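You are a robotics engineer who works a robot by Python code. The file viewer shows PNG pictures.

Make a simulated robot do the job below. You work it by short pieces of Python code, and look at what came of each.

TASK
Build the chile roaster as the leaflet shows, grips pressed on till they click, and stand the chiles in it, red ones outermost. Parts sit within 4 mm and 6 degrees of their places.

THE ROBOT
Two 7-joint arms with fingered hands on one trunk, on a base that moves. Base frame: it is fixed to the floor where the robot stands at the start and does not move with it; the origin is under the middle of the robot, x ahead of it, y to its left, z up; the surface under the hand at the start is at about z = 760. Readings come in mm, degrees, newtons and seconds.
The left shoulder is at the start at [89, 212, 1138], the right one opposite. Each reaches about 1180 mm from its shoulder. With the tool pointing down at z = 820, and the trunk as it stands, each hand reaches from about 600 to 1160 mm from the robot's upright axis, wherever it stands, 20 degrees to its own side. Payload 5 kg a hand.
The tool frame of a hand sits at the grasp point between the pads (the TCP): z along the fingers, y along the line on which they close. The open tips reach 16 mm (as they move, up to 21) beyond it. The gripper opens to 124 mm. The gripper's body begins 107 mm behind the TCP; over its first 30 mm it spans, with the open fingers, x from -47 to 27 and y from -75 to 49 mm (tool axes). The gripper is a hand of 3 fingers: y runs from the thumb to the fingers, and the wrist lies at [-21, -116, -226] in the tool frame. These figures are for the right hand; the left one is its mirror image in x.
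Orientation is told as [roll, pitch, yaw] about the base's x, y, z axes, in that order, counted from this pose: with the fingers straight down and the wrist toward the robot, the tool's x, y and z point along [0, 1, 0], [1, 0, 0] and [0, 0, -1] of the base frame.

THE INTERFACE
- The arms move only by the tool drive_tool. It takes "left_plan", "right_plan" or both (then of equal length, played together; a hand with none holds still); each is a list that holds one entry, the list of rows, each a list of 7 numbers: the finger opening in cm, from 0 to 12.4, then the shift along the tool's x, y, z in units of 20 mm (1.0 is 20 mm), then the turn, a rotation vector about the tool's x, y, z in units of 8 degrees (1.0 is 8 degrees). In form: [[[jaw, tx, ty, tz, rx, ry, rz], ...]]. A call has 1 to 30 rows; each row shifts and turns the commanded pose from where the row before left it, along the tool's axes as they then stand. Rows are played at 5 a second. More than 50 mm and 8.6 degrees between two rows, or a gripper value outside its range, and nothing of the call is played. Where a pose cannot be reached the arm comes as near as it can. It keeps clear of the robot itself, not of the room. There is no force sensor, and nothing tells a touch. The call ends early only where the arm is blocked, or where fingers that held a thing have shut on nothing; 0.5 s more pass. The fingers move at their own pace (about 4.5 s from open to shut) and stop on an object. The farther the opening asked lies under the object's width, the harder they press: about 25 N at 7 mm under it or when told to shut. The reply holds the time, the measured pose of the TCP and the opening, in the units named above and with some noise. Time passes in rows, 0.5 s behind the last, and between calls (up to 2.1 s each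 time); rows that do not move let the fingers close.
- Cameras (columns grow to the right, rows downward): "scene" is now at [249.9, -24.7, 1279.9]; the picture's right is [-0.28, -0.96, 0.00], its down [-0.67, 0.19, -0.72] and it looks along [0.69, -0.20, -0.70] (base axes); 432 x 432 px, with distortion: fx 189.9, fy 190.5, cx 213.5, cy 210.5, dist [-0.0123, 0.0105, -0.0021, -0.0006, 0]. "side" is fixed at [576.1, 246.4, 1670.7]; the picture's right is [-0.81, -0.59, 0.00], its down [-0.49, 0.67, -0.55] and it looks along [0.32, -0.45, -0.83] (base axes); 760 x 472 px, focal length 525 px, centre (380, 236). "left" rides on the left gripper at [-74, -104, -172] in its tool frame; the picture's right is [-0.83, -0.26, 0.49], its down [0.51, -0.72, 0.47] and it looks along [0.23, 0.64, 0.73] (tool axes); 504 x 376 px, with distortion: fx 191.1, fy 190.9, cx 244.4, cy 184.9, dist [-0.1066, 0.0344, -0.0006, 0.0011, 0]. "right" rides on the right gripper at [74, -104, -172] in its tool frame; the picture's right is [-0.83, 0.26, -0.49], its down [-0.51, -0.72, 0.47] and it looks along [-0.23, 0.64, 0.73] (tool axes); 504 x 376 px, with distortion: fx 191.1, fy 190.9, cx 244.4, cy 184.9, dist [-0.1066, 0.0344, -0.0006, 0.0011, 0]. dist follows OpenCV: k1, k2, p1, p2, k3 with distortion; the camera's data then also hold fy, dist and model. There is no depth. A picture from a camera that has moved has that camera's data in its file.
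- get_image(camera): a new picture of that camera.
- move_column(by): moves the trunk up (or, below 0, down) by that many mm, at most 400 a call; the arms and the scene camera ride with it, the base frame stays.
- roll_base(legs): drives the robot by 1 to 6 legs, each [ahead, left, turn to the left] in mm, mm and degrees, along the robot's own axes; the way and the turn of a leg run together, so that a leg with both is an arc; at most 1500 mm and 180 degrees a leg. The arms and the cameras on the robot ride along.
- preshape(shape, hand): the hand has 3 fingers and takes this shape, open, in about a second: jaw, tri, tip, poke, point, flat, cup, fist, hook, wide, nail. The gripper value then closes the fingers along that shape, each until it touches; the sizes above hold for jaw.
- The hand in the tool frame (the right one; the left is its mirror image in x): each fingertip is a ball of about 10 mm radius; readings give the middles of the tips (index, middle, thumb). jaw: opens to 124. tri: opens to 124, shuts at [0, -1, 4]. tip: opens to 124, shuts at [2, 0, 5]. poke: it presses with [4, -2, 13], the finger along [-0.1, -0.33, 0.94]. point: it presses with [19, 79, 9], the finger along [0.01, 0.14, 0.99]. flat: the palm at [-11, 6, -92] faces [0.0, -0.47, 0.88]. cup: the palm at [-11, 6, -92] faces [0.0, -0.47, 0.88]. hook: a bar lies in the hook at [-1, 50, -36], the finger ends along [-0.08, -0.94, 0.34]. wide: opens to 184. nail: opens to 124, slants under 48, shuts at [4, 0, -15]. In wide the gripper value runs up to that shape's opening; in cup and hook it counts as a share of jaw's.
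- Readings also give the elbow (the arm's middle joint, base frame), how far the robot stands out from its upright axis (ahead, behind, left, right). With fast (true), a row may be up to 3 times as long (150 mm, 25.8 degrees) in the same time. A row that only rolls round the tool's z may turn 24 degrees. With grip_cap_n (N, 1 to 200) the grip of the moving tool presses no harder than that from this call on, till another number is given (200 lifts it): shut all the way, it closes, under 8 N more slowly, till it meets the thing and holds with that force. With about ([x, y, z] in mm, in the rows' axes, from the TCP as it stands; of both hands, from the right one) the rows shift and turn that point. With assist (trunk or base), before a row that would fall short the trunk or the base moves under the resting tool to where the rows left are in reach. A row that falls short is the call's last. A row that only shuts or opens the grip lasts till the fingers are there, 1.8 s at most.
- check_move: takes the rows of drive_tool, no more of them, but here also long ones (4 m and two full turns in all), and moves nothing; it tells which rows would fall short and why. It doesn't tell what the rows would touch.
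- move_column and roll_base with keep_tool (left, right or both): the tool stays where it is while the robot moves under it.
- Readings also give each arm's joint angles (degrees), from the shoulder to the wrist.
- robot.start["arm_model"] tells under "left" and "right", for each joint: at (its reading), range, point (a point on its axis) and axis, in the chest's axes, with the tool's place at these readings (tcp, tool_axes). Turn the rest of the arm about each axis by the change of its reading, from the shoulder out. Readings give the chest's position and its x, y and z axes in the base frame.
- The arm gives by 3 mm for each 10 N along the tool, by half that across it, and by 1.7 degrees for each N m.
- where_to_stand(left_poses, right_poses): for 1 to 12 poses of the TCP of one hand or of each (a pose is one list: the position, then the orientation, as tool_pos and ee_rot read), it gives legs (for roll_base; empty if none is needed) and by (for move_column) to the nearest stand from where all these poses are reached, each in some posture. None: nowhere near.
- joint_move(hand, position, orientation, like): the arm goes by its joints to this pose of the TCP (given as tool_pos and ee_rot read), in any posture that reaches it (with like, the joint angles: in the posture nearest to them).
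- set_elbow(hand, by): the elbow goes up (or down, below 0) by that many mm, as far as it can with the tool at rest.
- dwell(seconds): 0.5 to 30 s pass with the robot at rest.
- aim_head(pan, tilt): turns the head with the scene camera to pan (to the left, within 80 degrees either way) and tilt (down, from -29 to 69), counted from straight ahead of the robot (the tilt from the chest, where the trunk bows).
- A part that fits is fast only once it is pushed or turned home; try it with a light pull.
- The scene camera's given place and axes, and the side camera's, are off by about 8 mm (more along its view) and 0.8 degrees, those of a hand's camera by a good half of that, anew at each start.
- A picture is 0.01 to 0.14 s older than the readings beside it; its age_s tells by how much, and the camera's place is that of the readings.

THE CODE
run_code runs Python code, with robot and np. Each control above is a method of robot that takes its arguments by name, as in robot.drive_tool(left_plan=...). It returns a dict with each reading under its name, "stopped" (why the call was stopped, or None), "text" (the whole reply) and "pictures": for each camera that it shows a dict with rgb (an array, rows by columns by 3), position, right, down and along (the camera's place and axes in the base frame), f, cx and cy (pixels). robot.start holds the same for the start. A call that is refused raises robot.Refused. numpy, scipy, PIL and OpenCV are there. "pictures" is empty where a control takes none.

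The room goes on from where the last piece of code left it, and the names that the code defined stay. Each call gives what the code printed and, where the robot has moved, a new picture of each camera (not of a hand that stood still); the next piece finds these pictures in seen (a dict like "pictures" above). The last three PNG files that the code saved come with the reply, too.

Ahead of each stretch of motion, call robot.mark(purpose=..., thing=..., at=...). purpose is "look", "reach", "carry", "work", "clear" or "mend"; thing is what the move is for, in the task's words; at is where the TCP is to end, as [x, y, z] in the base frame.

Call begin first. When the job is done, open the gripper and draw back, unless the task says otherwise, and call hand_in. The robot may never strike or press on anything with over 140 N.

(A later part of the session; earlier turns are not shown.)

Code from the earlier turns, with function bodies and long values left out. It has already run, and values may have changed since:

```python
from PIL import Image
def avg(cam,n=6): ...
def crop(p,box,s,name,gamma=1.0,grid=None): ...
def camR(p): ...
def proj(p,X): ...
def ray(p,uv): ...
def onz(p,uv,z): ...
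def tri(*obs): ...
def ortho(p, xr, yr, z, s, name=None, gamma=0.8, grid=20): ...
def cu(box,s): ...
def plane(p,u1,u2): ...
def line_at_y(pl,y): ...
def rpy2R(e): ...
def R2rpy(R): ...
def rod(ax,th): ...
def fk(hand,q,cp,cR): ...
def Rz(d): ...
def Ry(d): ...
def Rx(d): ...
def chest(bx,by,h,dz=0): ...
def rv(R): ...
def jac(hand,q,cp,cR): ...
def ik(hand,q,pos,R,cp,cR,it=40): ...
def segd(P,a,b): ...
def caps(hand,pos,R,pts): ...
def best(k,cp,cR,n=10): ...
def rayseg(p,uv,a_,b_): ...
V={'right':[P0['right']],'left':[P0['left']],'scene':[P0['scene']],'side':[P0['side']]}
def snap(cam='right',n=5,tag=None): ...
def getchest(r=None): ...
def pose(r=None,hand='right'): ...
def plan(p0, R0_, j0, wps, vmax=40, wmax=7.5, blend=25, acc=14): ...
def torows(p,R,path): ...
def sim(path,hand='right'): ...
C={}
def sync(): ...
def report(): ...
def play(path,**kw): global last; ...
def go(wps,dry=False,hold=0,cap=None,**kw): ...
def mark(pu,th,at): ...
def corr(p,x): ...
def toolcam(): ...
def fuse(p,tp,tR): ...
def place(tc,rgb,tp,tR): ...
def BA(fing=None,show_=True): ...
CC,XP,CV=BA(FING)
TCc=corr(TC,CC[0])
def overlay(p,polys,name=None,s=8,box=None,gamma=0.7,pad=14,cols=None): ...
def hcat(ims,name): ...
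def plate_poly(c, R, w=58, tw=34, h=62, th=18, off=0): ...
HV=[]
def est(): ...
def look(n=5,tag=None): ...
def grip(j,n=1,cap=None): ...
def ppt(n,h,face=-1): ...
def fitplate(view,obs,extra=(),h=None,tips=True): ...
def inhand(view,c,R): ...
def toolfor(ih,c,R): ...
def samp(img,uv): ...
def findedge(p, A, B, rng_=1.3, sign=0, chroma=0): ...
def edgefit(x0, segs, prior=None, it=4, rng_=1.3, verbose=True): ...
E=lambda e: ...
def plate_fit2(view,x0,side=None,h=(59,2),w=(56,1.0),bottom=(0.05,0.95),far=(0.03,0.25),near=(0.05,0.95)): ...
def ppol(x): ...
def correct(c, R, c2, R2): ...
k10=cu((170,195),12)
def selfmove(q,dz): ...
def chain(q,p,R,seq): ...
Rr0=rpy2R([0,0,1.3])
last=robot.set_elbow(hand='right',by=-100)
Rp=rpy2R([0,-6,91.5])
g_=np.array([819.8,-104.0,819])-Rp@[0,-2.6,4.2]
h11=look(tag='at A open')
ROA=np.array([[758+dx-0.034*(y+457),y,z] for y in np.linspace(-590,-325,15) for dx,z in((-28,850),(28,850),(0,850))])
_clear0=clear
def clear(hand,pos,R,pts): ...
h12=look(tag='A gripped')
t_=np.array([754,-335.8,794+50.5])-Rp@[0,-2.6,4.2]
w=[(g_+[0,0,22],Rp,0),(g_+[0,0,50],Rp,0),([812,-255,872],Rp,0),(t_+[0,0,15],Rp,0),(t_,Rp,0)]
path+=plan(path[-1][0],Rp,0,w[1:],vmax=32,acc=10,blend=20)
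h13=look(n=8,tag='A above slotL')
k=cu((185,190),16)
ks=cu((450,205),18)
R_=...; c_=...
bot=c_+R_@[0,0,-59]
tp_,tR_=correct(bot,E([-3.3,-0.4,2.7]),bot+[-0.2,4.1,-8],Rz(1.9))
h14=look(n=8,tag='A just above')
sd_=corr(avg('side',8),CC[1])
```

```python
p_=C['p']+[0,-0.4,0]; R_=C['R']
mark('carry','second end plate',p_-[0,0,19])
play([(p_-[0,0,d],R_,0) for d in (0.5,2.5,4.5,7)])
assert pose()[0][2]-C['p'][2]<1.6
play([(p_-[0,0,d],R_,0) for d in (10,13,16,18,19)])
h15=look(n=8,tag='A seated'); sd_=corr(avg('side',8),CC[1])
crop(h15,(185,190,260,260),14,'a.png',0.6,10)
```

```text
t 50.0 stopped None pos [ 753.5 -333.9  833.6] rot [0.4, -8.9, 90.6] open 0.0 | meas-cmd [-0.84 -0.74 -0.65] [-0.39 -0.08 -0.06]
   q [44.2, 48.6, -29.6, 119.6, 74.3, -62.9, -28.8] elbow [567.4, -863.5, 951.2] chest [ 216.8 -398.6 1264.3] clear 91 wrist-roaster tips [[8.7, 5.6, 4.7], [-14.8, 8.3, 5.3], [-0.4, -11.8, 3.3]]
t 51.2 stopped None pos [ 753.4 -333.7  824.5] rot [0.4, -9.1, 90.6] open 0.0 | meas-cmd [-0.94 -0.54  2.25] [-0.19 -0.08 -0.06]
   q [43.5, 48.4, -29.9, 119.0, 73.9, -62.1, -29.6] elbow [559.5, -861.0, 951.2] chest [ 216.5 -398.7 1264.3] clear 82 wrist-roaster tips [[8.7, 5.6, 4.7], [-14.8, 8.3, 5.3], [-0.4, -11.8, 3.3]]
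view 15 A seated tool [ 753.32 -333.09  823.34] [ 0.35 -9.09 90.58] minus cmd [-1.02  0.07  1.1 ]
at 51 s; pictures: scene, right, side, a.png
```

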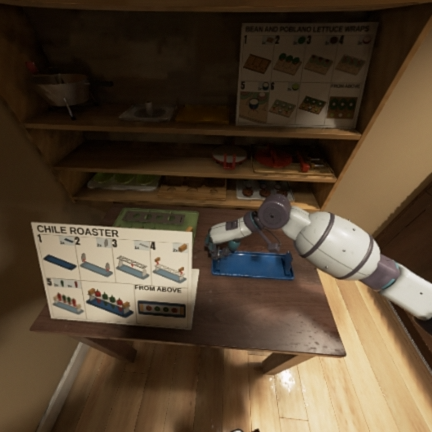

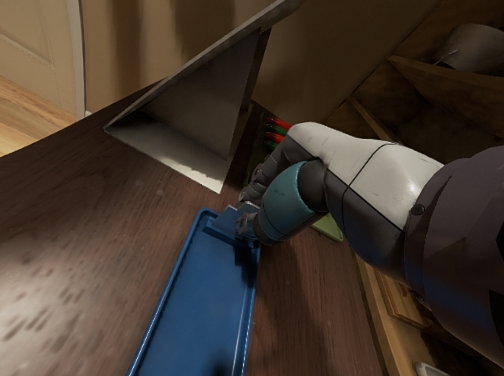

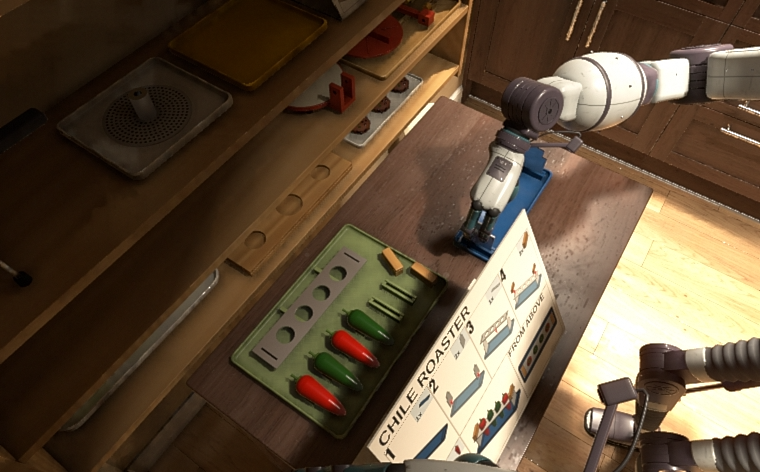

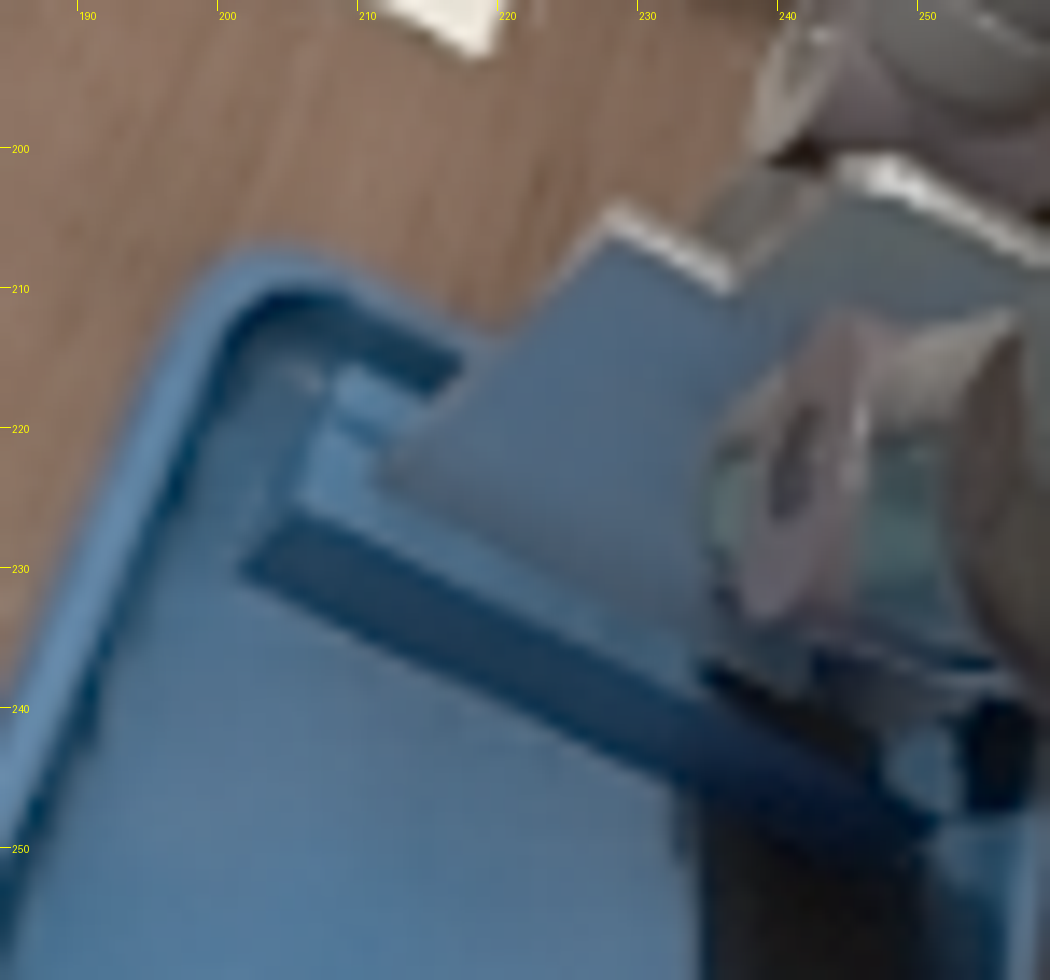

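```python
p_=C['p'].copy(); R_=C['R'].copy()
mark('clear','second end plate',[757,-333,885])
play([(p_+[0,0,1.5],R_,0),(p_+[0,0,1.5],R_,24)]+plan(p_+[0,0,1.5],R_,24,[(p_+[0,0,42],R_,24),([757,-333,885],rpy2R([0,-7,88]),30)],vmax=18,acc=7))
h16=look(n=8,tag='A released'); sd16=corr(avg('side',8),CC[1])
crop(h16,(170,195,260,280),12,'a.png',0.6,10)
crop(sd16,(450,205,505,260),18,'b.png',0.7,10)
cp,cR=getchest()
seq=[('rack',[([885,-215,890],rpy2R([0,0,55])),([938,-34,850],Rr0),([938,-34,787],Rr0)]),('rackP',[([938,-34,840],Rr0),([925,-400,885],Rr0),([758,-457,880],Rr0),([758,-457,832],Rr0)]),
('grip',[([758,-457,890],Rr0),([850,-380,900],rpy2R([0,0,40])),([868,-192,850],rpy2R([0,0,65])),([868,-192,790],rpy2R([0,0,65]))])]
for dz in (60,120,170,220):
    q=selfmove(last['right_joint angles'],dz); print(dz,q.round()); chain(q,C['p'],C['R'],seq)
```

```text
t 54.2 stopped None pos [ 755.4 -334.4  885.2] rot [0.0, -7.1, 88.0] open 29.0 | meas-cmd [-1.6 -1.4  0.2] [ 0.1 -0.   0. ]
   q [48.5, 49.4, -29.0, 123.4, 72.7, -67.6, -20.4] elbow [584.6, -860.2, 969.6] chest [ 216.7 -398.6 1264.2] clear 75 palm-leaf tips [[8.8, 23.2, 5.3], [-15.4, 25.1, 5.0], [0.4, -26.6, 4.6]]
view 16 A released tool [ 755.12 -334.08  884.42] [-0.01 -7.06 87.98] minus cmd [-1.88 -1.08 -0.58]
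60 [ 57.  57. -42. 123.  76. -58. -17.]
   rack 6 fore-leaf mg 21 err 0.1 [ 74.   6. -54.  75.   6. -88.  68.] [ 663. -467.  952.]
   rackP 9 fore-leaf mg 4 err 0.1 [ 39.  55. -35. 138.  17. -94.  73.] [ 540. -904.  975.]
   grip 36 cam-leaf mg 3 err 0.1 [ 65.  33. -49. 101.  47. -65.   5.] [ 661. -706.  947.]
120 [ 70.  62. -58. 123.  78. -50. -15.]
   rack 19 fore-leaf mg 21 err 0.2 [ 80.   9. -64.  75.  15. -86.  75.] [ 695. -482.  987.]
   rackP 19 fore-leaf mg 4 err 0.1 [ 53.  63. -53. 138.  21. -90.  84.] [ 588. -921. 1047.]
   grip 36 cam-leaf mg 3 err 0.1 [ 73.  38. -61. 101.  51. -58.  12.] [ 693. -724.  998.]
170 [ 83.  65. -74. 123.  80. -43. -13.]
   rack 22 fing-shelf mg 21 err 0.2 [ 86.  12. -75.  75.  24. -84.  82.] [ 724. -490. 1031.]
   rackP 22 fing-shelf mg 4 err 0.1 [ 69.  66. -71. 138.  23. -87.  92.] [ 621. -921. 1101.]
   grip 36 cam-leaf mg 3 err 0.1 [ 83.  41. -76. 101.  54. -51.  18.] [ 724. -732. 1056.]
220 [100.  66. -93. 123.  82. -35. -11.]
   rack 22 fing-shelf mg 21 err 0.2 [ 95.  13. -88.  75.  33. -80.  90.] [ 750. -489. 1086.]
   rackP 22 fing-shelf mg 4 err 0.1 [ 87.  67. -91. 138.  25. -84.  99.] [ 648. -914. 1150.]
   grip 36 cam-leaf mg 3 err 0.1 [ 96.  42. -93. 101.  56. -43.  27.] [ 753. -727. 1125.]
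at 54 s; pictures: scene, right, side, a.png, b.png
```

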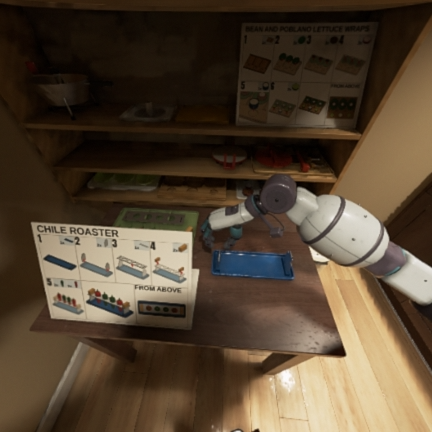

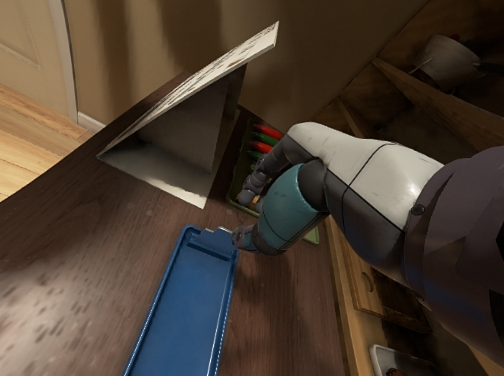

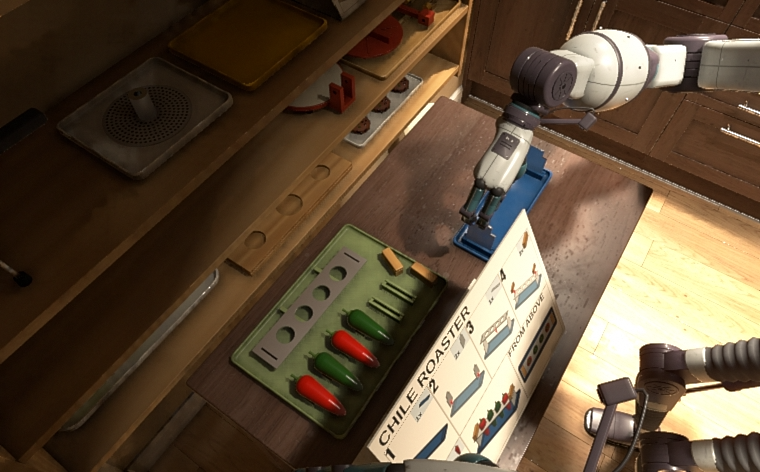

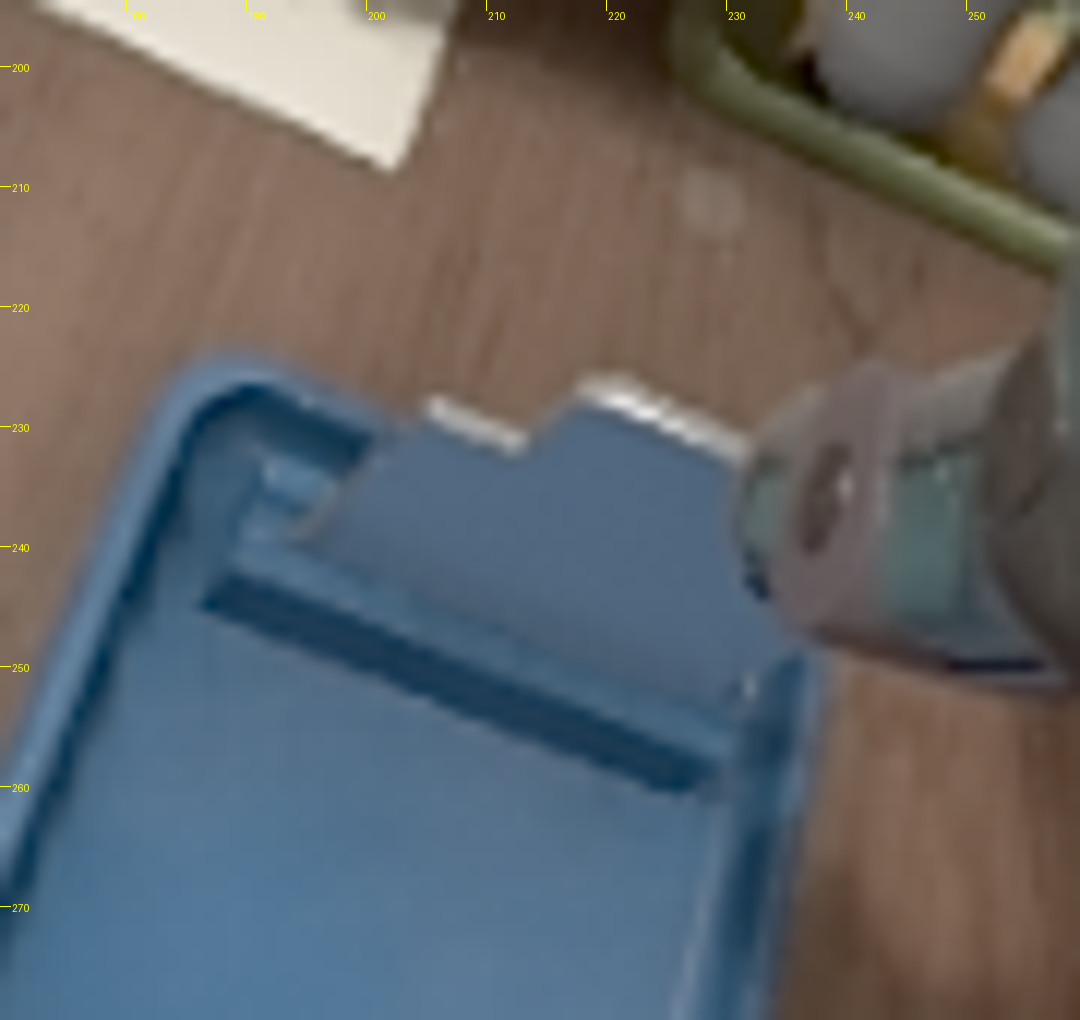

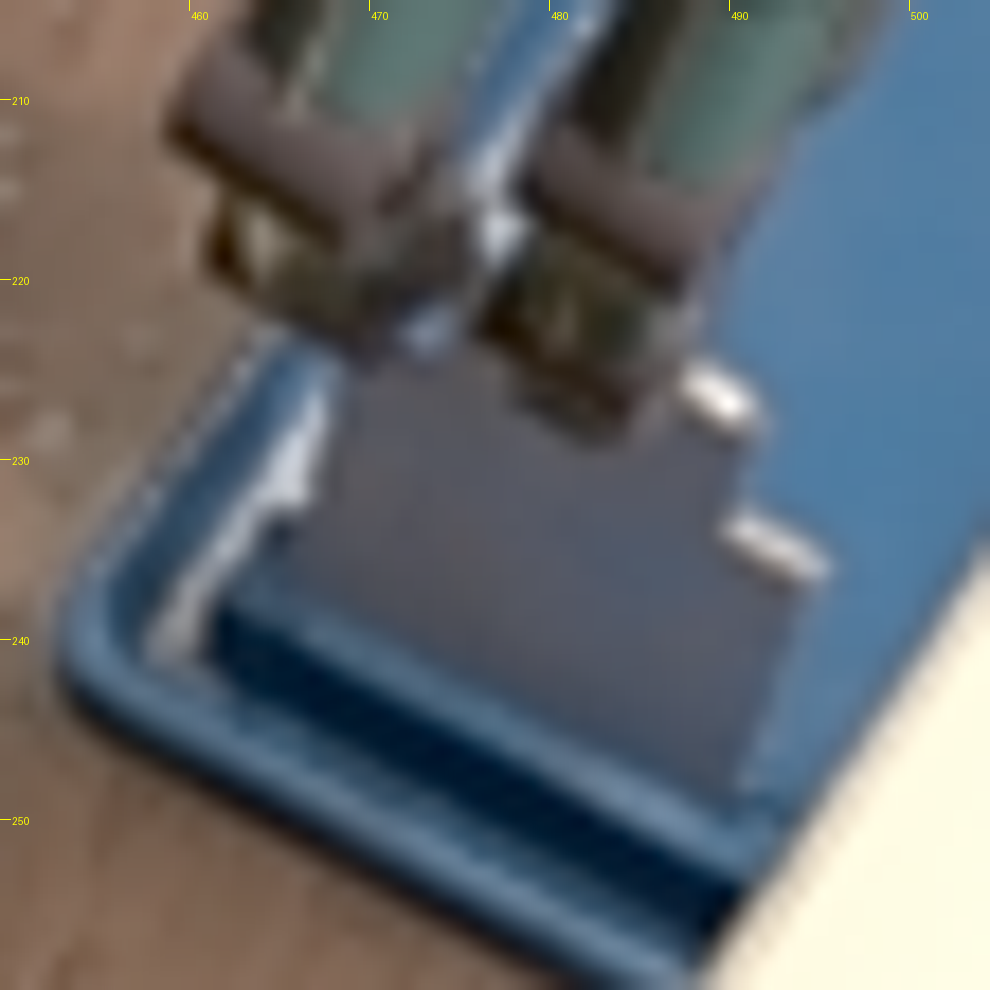

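```python
print('A tabN',tri((h16,k10(578,385)),(sd16,ks(752,413))),'shN',tri((h16,k10(425,404)),(sd16,ks(826,570))))
mark('reach','rack',[937.5,-34,835])
last=robot.set_elbow(hand='right',by=210); report()
w=[([885,-215,890],rpy2R([0,0,55]),50),([937.5,-34,835],Rr0,68)]
path=plan(C['p'],C['R'],C['j'],w,acc=12,blend=60); cl=sim(path); txt=robot.check_move(right_plan=[torows(C['p'],C['R'],path)])['text']; print(txt)
assert cl>18 and 'every row' in txt
play(path)
h17=look(n=8,tag='above rack'); sd17=corr(avg('side',8),CC[1])
ortho(h17,(740,1010),(-200,140),784,4,'a.png',gamma=0.7,grid=20)
hcat([ortho(sd17,(720,800),(-355,-315),846,10,gamma=0.8,grid=10),ortho(sd17,(720,800),(-600,-560),846,10,gamma=0.8,grid=10)],'b.png')
```

```text
A tabN (array([ 737.49, -340.05,  845.58]), [array([1.5, 0.6]), array([0.8, 0.7])]) shN (array([ 725.46, -339.72,  827.86]), [array([0.6, 0.2]), array([0.4, 0.3])])
t 56.8 stopped None pos [ 755.1 -333.9  885.1] rot [0.0, -7.1, 88.0] open 28.9 | meas-cmd [-1.9 -0.9  0.1] [ 0.1 -0.   0. ]
   q [95.9, 65.6, -89.1, 123.3, 81.9, -36.8, -11.7] elbow [671.8, -898.0, 1176.0] chest [ 215.5 -398.4 1265.5] clear 75 palm-leaf tips [[8.8, 23.2, 5.3], [-15.4, 25.1, 5.0], [0.4, -26.6, 4.6]]
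sim rows 15 clear 22 fing-shelf margin 21 err 0.1 q [ 95.  14. -83.  78.  33. -84.  87.] elbow [ 753. -494. 1094.]
every row is in reach
right fingertips at the last pose, as now bent (base frame): [[960.0, -24.0, 830.0], [962.0, -49.0, 830.0], [910.0, -35.0, 831.0]]
t 60.1 stopped None pos [936.4 -34.6 834. ] rot [0.1, 0.1, 1.3] open 66.1 | meas-cmd [-1.1 -0.6 -1. ] [ 0.1  0.1 -0. ]
   q [94.6, 13.5, -82.8, 77.7, 32.7, -84.4, 86.6] elbow [755.0, -496.4, 1092.2] chest [ 215.5 -398.5 1265.9] clear 23 fing-shelf tips [[8.4, 43.2, 4.4], [-15.4, 42.1, 4.8], [-1.2, -44.9, 3.0]]
view 17 above rack tool [935.69 -33.61 833.59] [0.07 0.07 1.35] minus cmd [-1.81  0.39 -1.41]
at 60 s; pictures: scene, right, side, a.png, b.png
```

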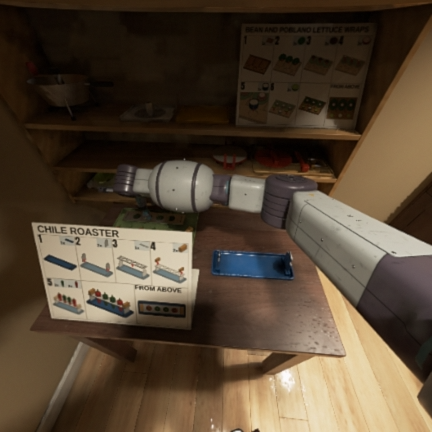

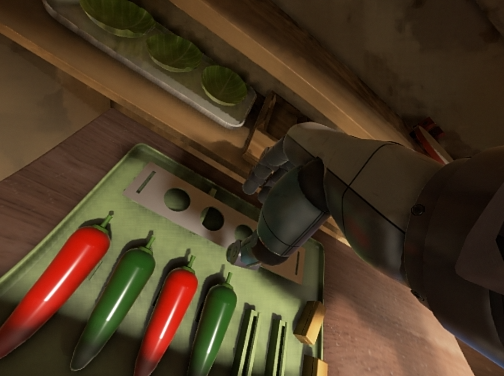

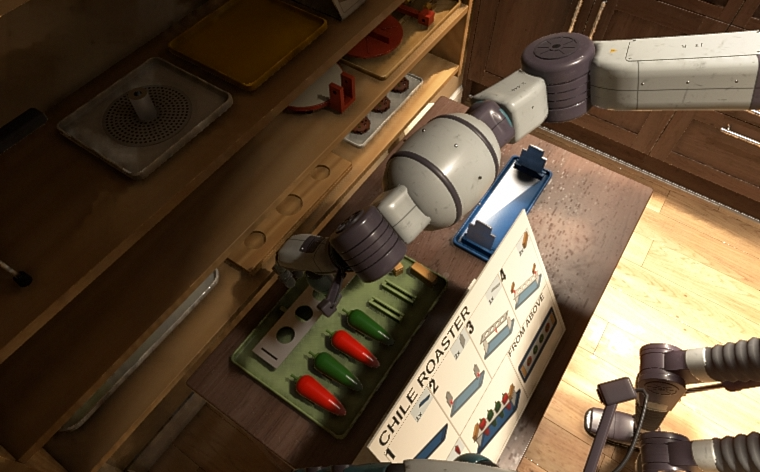

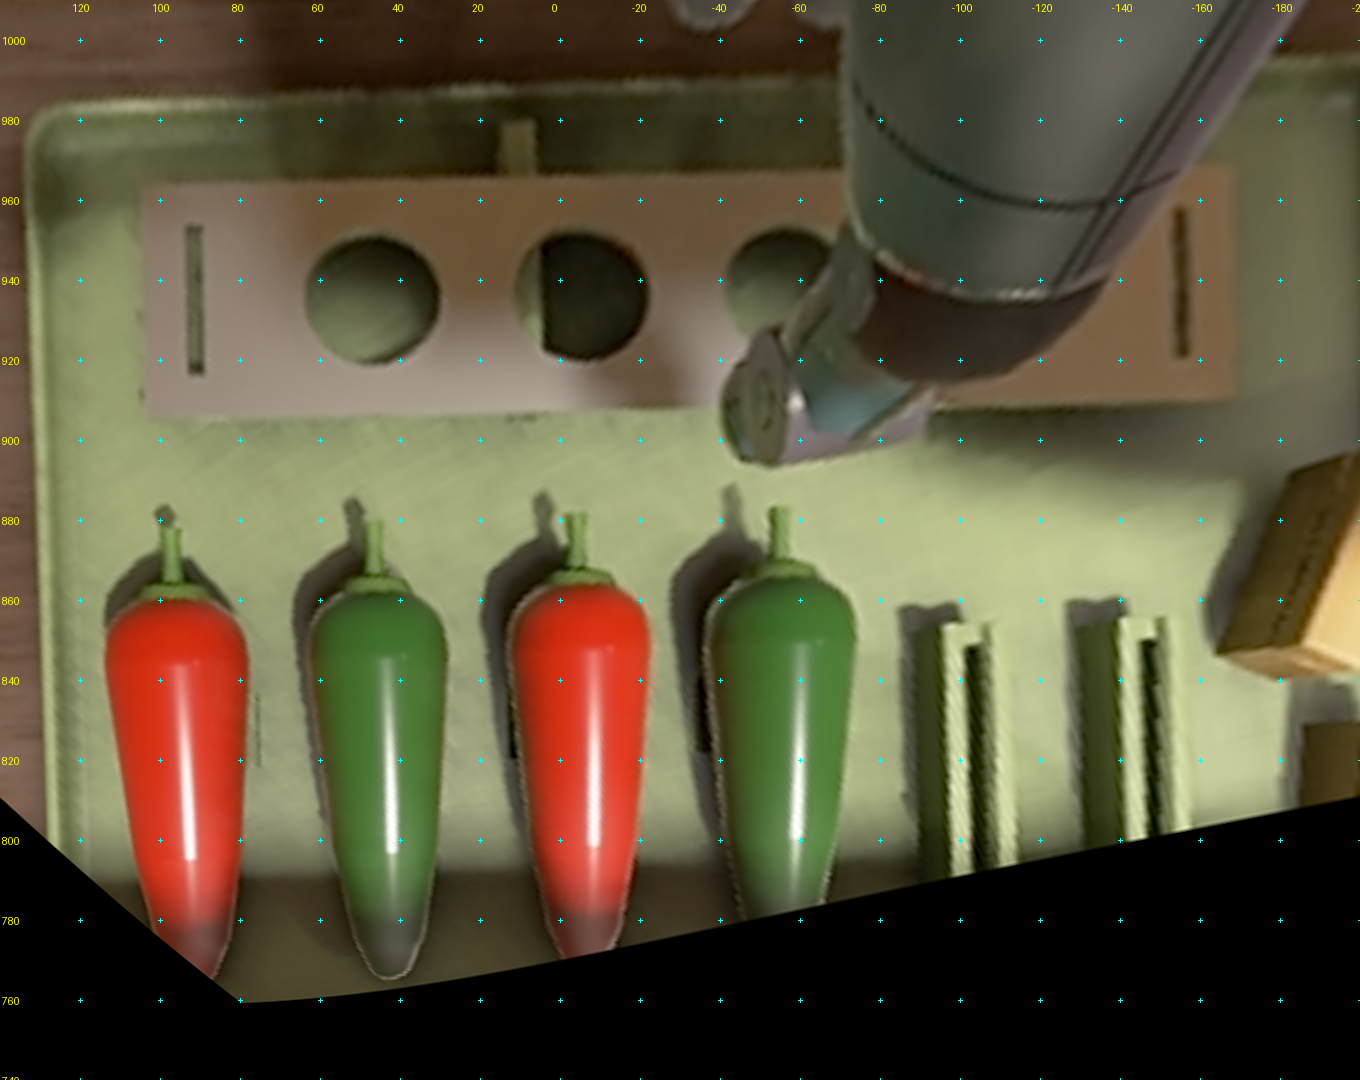

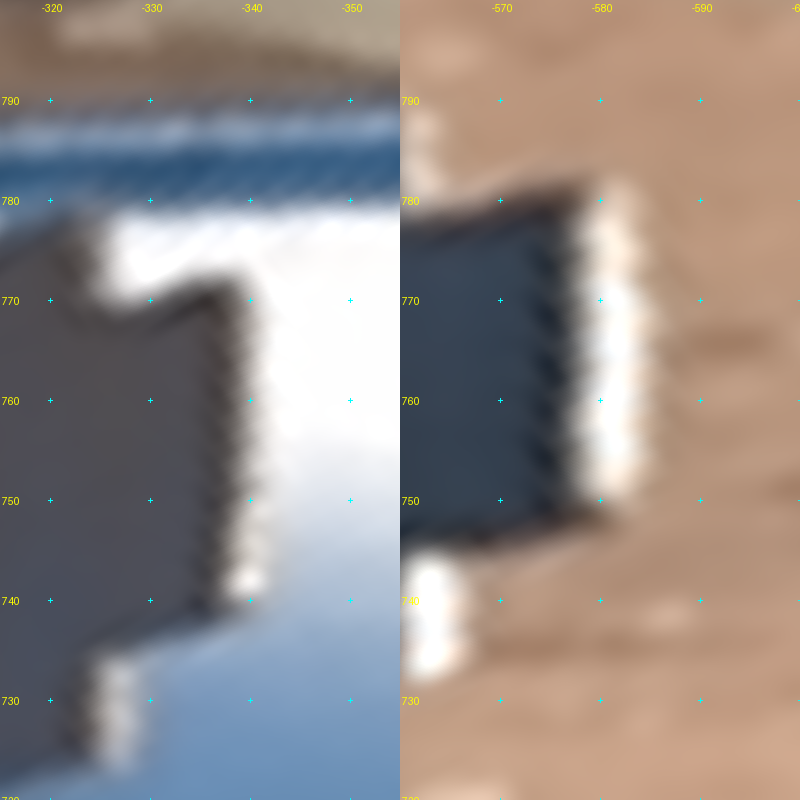

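```python
hcat([ortho(p,(900,1005),(-180,-140),785,8,gamma=0.6,grid=10) for p in (h17,h11,HV[0],CV['r4'])],'a.png')
hcat([ortho(p,(895,1000),(70,110),785,8,gamma=0.6,grid=10) for p in (h17,CV['r2'],sd17,CV['l0'])],'b.png')
```

```text
at 60 s; pictures: a.png, b.png
```

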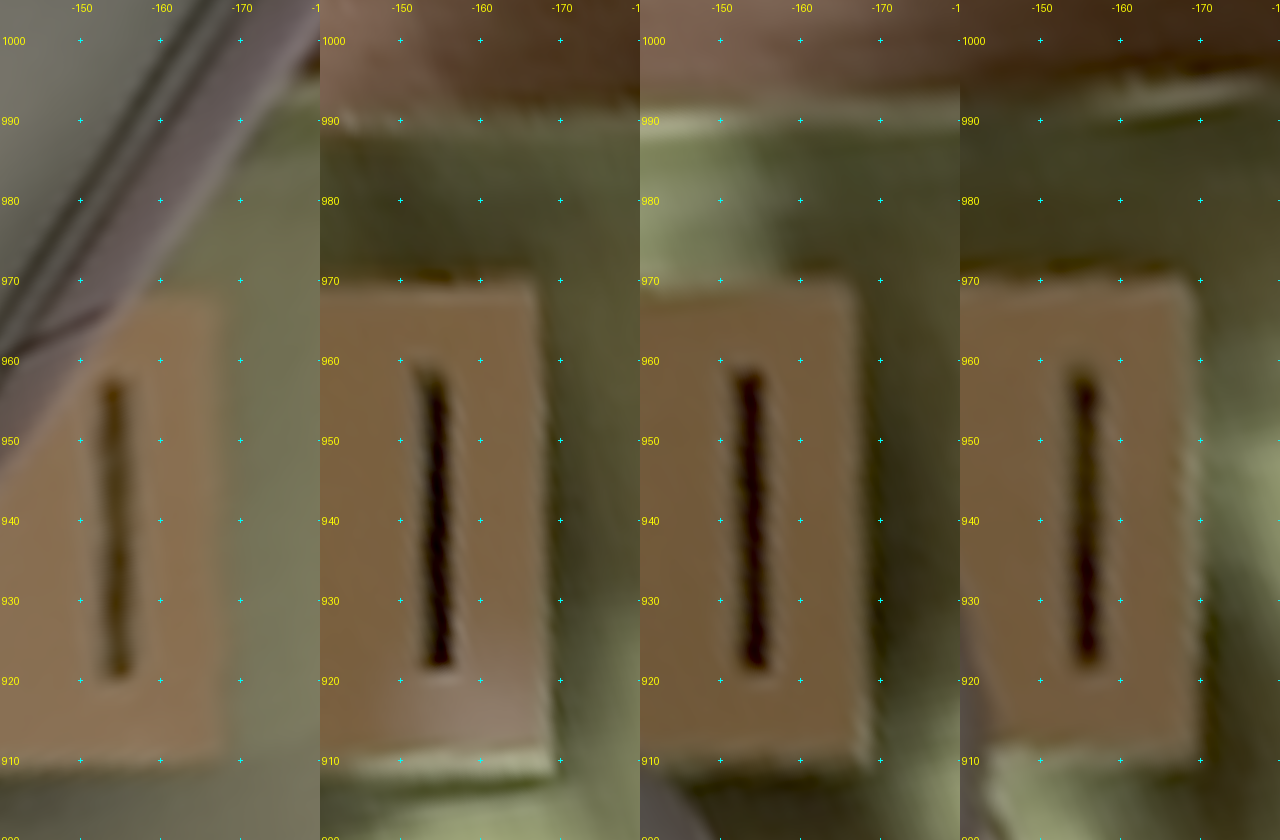

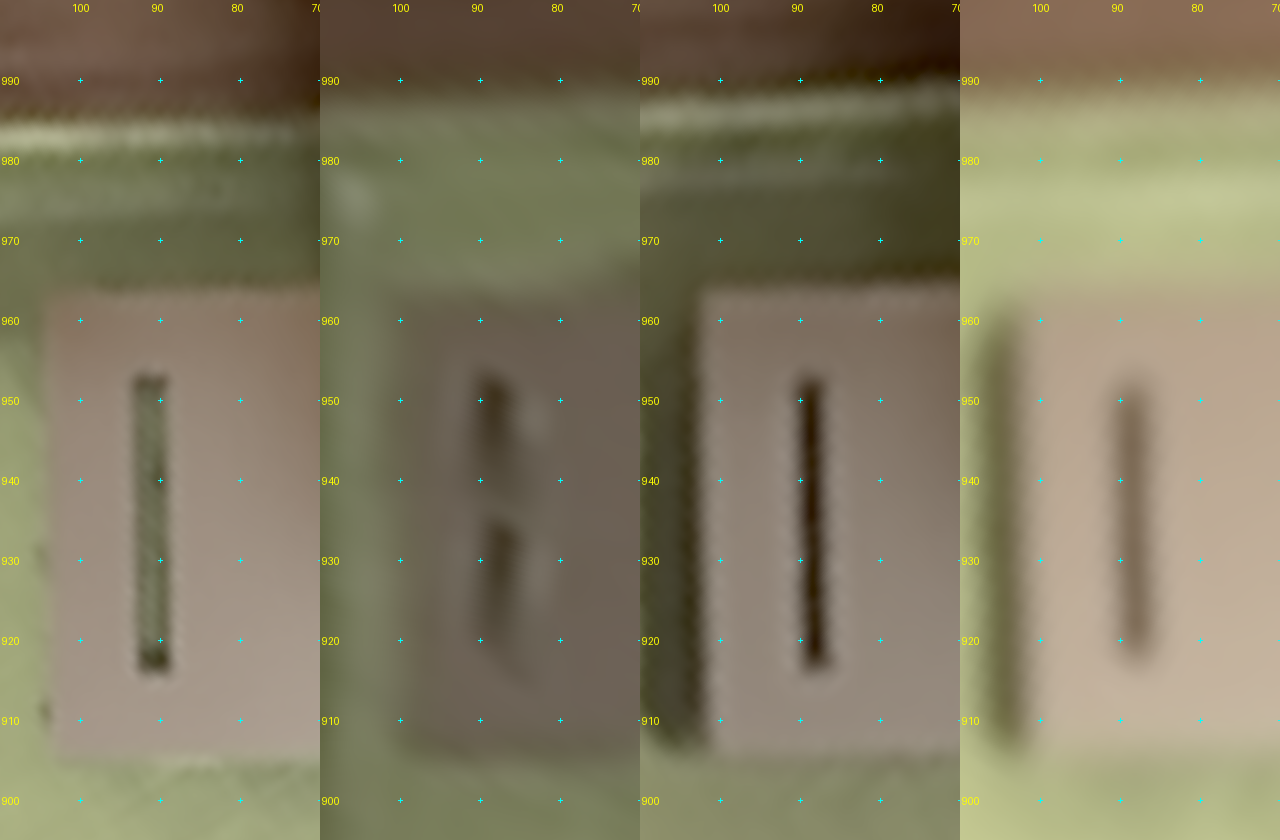

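```python
g_=np.array([939.3,-34.0,788.0])
w=[(g_,Rr0,68)]; path=plan(C['p'],C['R'],C['j'],w,vmax=14,acc=6); assert sim(path)>15
mark('reach','rack',g_)
play(path)
h18=look(n=6,tag='at rack open')
grip(0,2,cap=12)
h19=look(n=6,tag='rack gripped')
a_=ortho(h18,(880,1000),(-190,120),785.3,4.3,gamma=0.7); b_=ortho(h19,(880,1000),(-190,120),785.3,4.3,gamma=0.7)
def vcat(ims,name):
    o=Image.new('RGB',(max(i.width for i in ims),sum(i.height for i in ims))); y=0
    for i in ims: o.paste(i,(0,y)); y+=i.height
    o.save(name)
vcat([a_,b_],'a.png')
```

```text
sim rows 6 clear 21 fing-shelf margin 31 err 0.1 q [ 92.  13. -84.  74.  31. -81.  87.] elbow [ 742. -490. 1071.]
t 61.8 stopped None pos [939.7 -33.5 788.5] rot [0.2, -0.1, 1.5] open 66.2 | meas-cmd [0.4 0.5 0.5] [ 0.2 -0.1  0.2]
   q [92.4, 12.6, -84.4, 74.5, 30.7, -80.7, 87.4] elbow [741.5, -488.6, 1072.3] chest [ 215.6 -398.5 1265.1] clear 20 fing-shelf tips [[8.4, 43.2, 4.4], [-15.4, 42.1, 4.8], [-1.2, -44.9, 3.0]]
view 18 at rack open tool [939.11 -33.94 787.88] [ 0.09 -0.1   1.45] minus cmd [-0.19  0.06 -0.12]
t 63.1 stopped None pos [939.6 -33.6 788.3] rot [0.2, -0.1, 1.5] open 52.4 | meas-cmd [0.3 0.4 0.3] [ 0.2 -0.1  0.2]
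   q [92.4, 12.6, -84.5, 74.6, 30.7, -80.7, 87.4] elbow [741.5, -488.6, 1072.3] chest [ 215.7 -398.5 1265.1] clear 20 fing-shelf tips [[8.6, 35.3, 4.8], [-14.6, 35.9, 6.0], [0.0, -38.5, 2.7]]
view 19 rack gripped tool [939.02 -33.98 787.68] [ 0.1  -0.1   1.45] minus cmd [-0.28  0.02 -0.32]
at 63 s; pictures: scene, right, side, a.png
```

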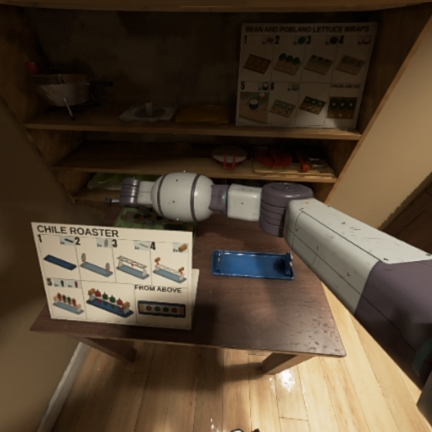

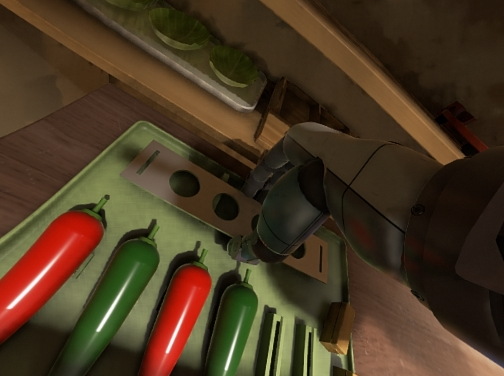

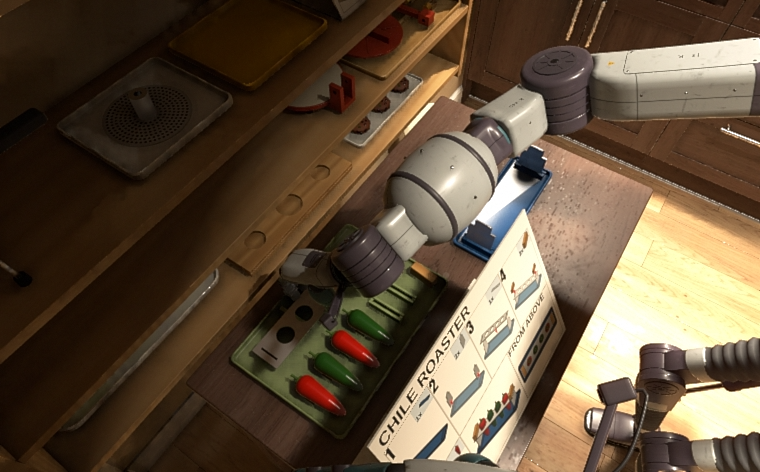

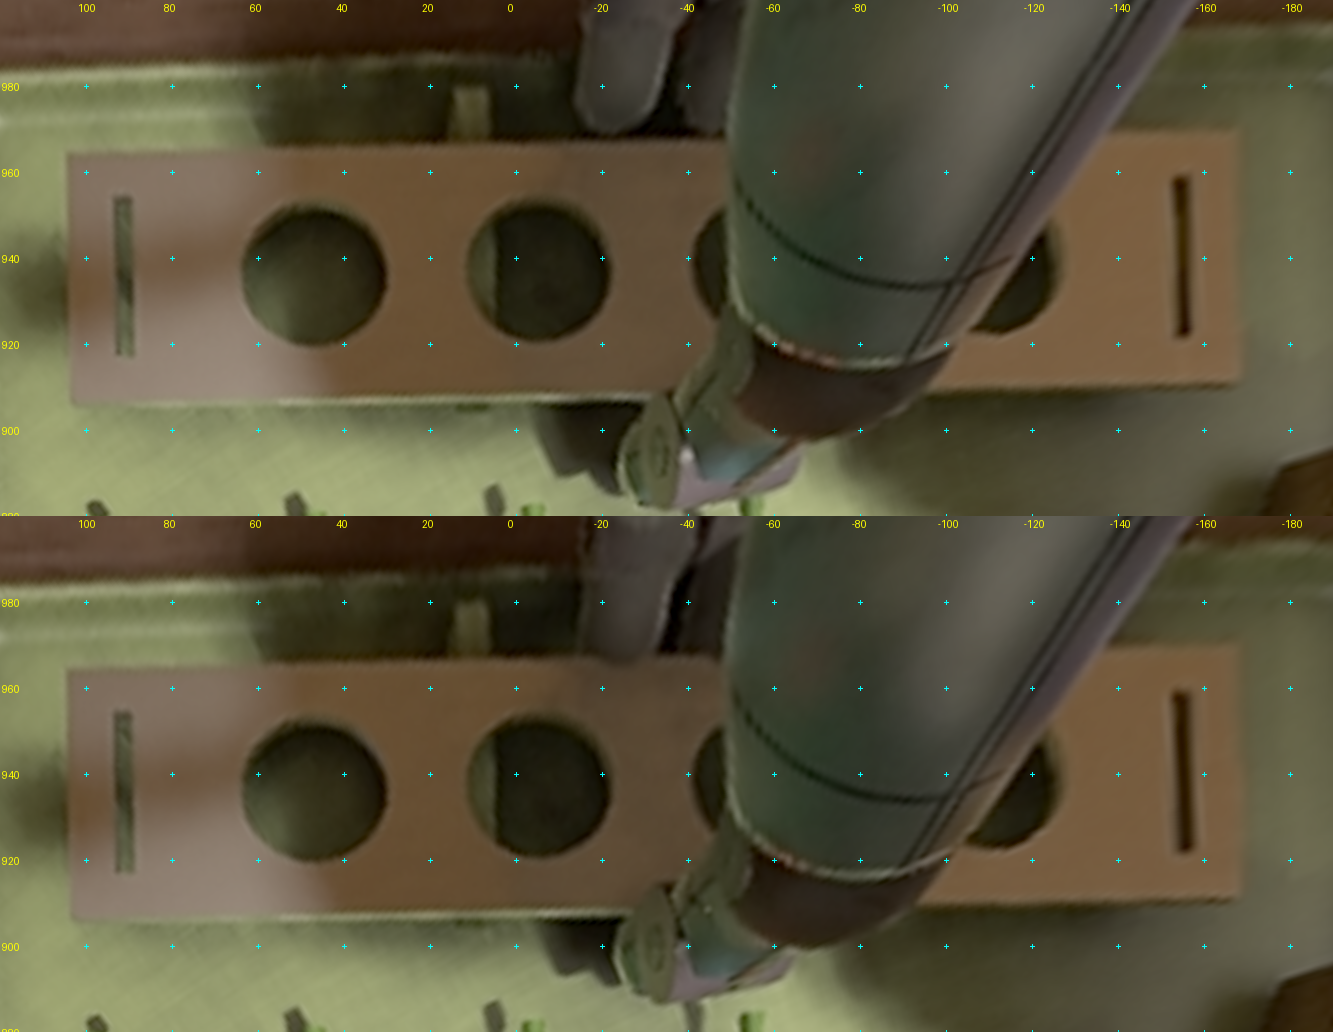

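```python
mark('carry','rack',g_+[0,0,28])
go([(g_+[0,0,28],Rr0,0)],vmax=10,acc=5)
h20=look(n=6,tag='rack lifted')
def same(h,ref): return place(TCc,h['rgb'],ref['tp'],ref['tR'])
vcat([ortho(q,(880,1000),(-190,120),785.3,4.3,gamma=0.7) for q in (h19,same(h20,h19))],'a.png')
```

```text
t 64.3 stopped stopped in row 5 (right hand): the held thing left the tool; the commanded pose is now the measured one pos [939.9 -34.1 815.4] rot [0.2, -0.1, 1.5] open 33.3 | meas-cmd [ 0.6 -0.1 -0.6] [ 0.2 -0.1  0.2]
   q [93.5, 13.1, -83.1, 76.3, 31.5, -82.8, 86.6] elbow [746.5, -493.6, 1082.4] chest [ 215.5 -398.6 1265.1] clear 20 fing-shelf tips [[8.1, 23.7, 4.5], [-16.0, 26.6, 4.6], [-0.2, -25.5, 3.0]]
time_s: 64.3
left_tool_pos: [626.0, 191.3, 1141.1]
left_ee_rot: [-16.1, -30.3, 45.0]
left_opening: 123.5
left_shape: jaw
left_fingertips: [[-9.0, 70.5, 4.1], [15.2, 71.6, 5.1], [0.2, -71.5, 2.0]]
left_joint angles: [8.9, 89.5, 18.4, 137.3, 26.3, -59.7, 90.1]
left_elbow: [6.9, 257.1, 1255.2]
right_tool_pos: [939.9, -34.1, 815.4]
right_ee_rot: [0.2, -0.1, 1.5]
right_opening: 33.3
right_shape: jaw
right_fingertips: [[8.1, 23.7, 4.5], [-16.0, 26.6, 4.6], [-0.2, -25.5, 3.0]]
right_joint angles: [93.5, 13.1, -83.1, 76.3, 31.5, -82.8, 86.6]
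right_elbow: [746.5, -493.6, 1082.4]
right joints allow a turn about the tool's z of: [80.0, -140.0]
trunk travel left (down, up): [-449.0, 114.0]
robot x, y, heading: [169.8, -417.9, 21.9]
stands out: [926.0, 260.0, 772.0, 369.0]
chest position: [215.5, -398.6, 1265.1]
chest axes: [[0.8358, 0.3357, -0.4344], [-0.3727, 0.928, 0.0], [0.4031, 0.1618, 0.9007]]
head pan, tilt: [-16.0, 44.4]
stopped in row 5 (right hand): the held thing left the tool; the commanded pose is now the measured one
Traceback (most recent call last):
  File "code49", line 3, in <module>
    go([(g_+[0,0,28],Rr0,0)],vmax=10,acc=5)
    ~~^^^^^^^^^^^^^^^^^^^^^^^^^^^^^^^^^^^^^
  File "code11", line 61, in go
    play(path,**({} if cap is None else {'grip_cap_n':cap}))
    ~~~~^^^^^^^^^^^^^^^^^^^^^^^^^^^^^^^^^^^^^^^^^^^^^^^^^^^^
  File "code11", line 56, in play
    print(last['text']); sync(); raise RuntimeError('stopped')
                                 ^^^^^^^^^^^^^^^^^^^^^^^^^^^^^
RuntimeError: stopped
at 65 s; pictures: scene, right, side
```

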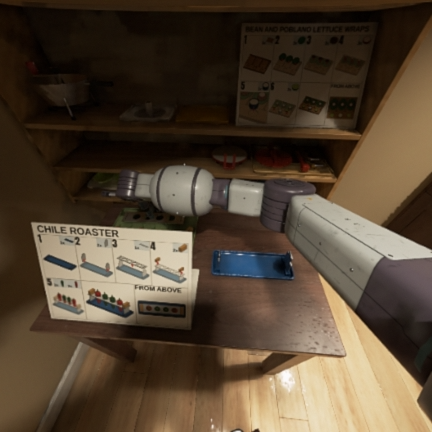

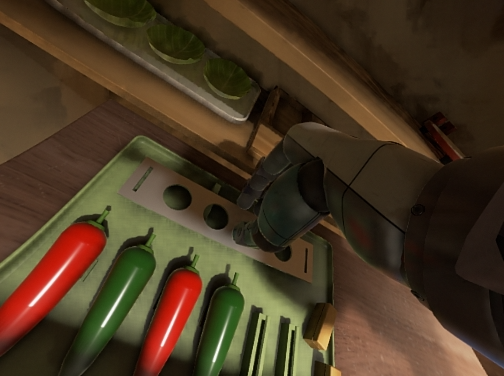

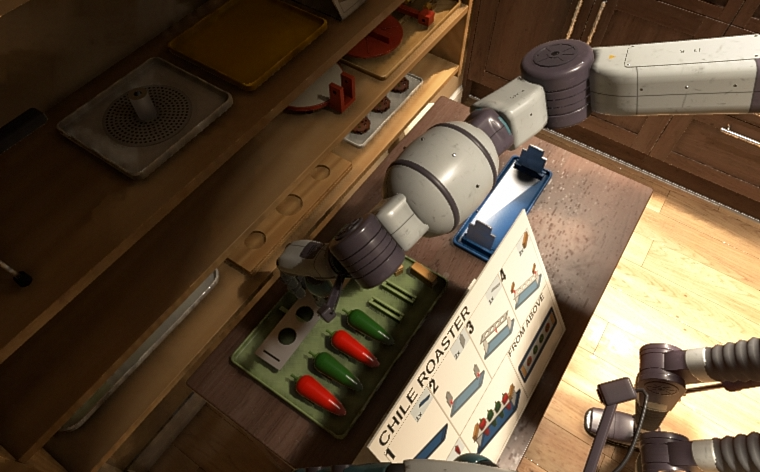

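```python
h20=look(n=6,tag='rack slipped'); sd_=corr(avg('side',6),CC[1])
vcat([ortho(q,(880,1000),(-190,120),785.3,4.3,gamma=0.7) for q in (h20,sd_)],'a.png')
hcat([crop(h18,(210,160,300,275),7,None,0.5),crop(h19,(210,160,300,275),7,None,0.5)],'b.png')
crop(V['side'][1],(550,30,720,185),7,'c.png',0.6)
```

```text
view 20 rack slipped tool [938.71 -33.99 814.92] [ 0.12 -0.11  1.51] minus cmd [-1.19  0.11 -0.48]
at 65 s; pictures: a.png, b.png, c.png
```

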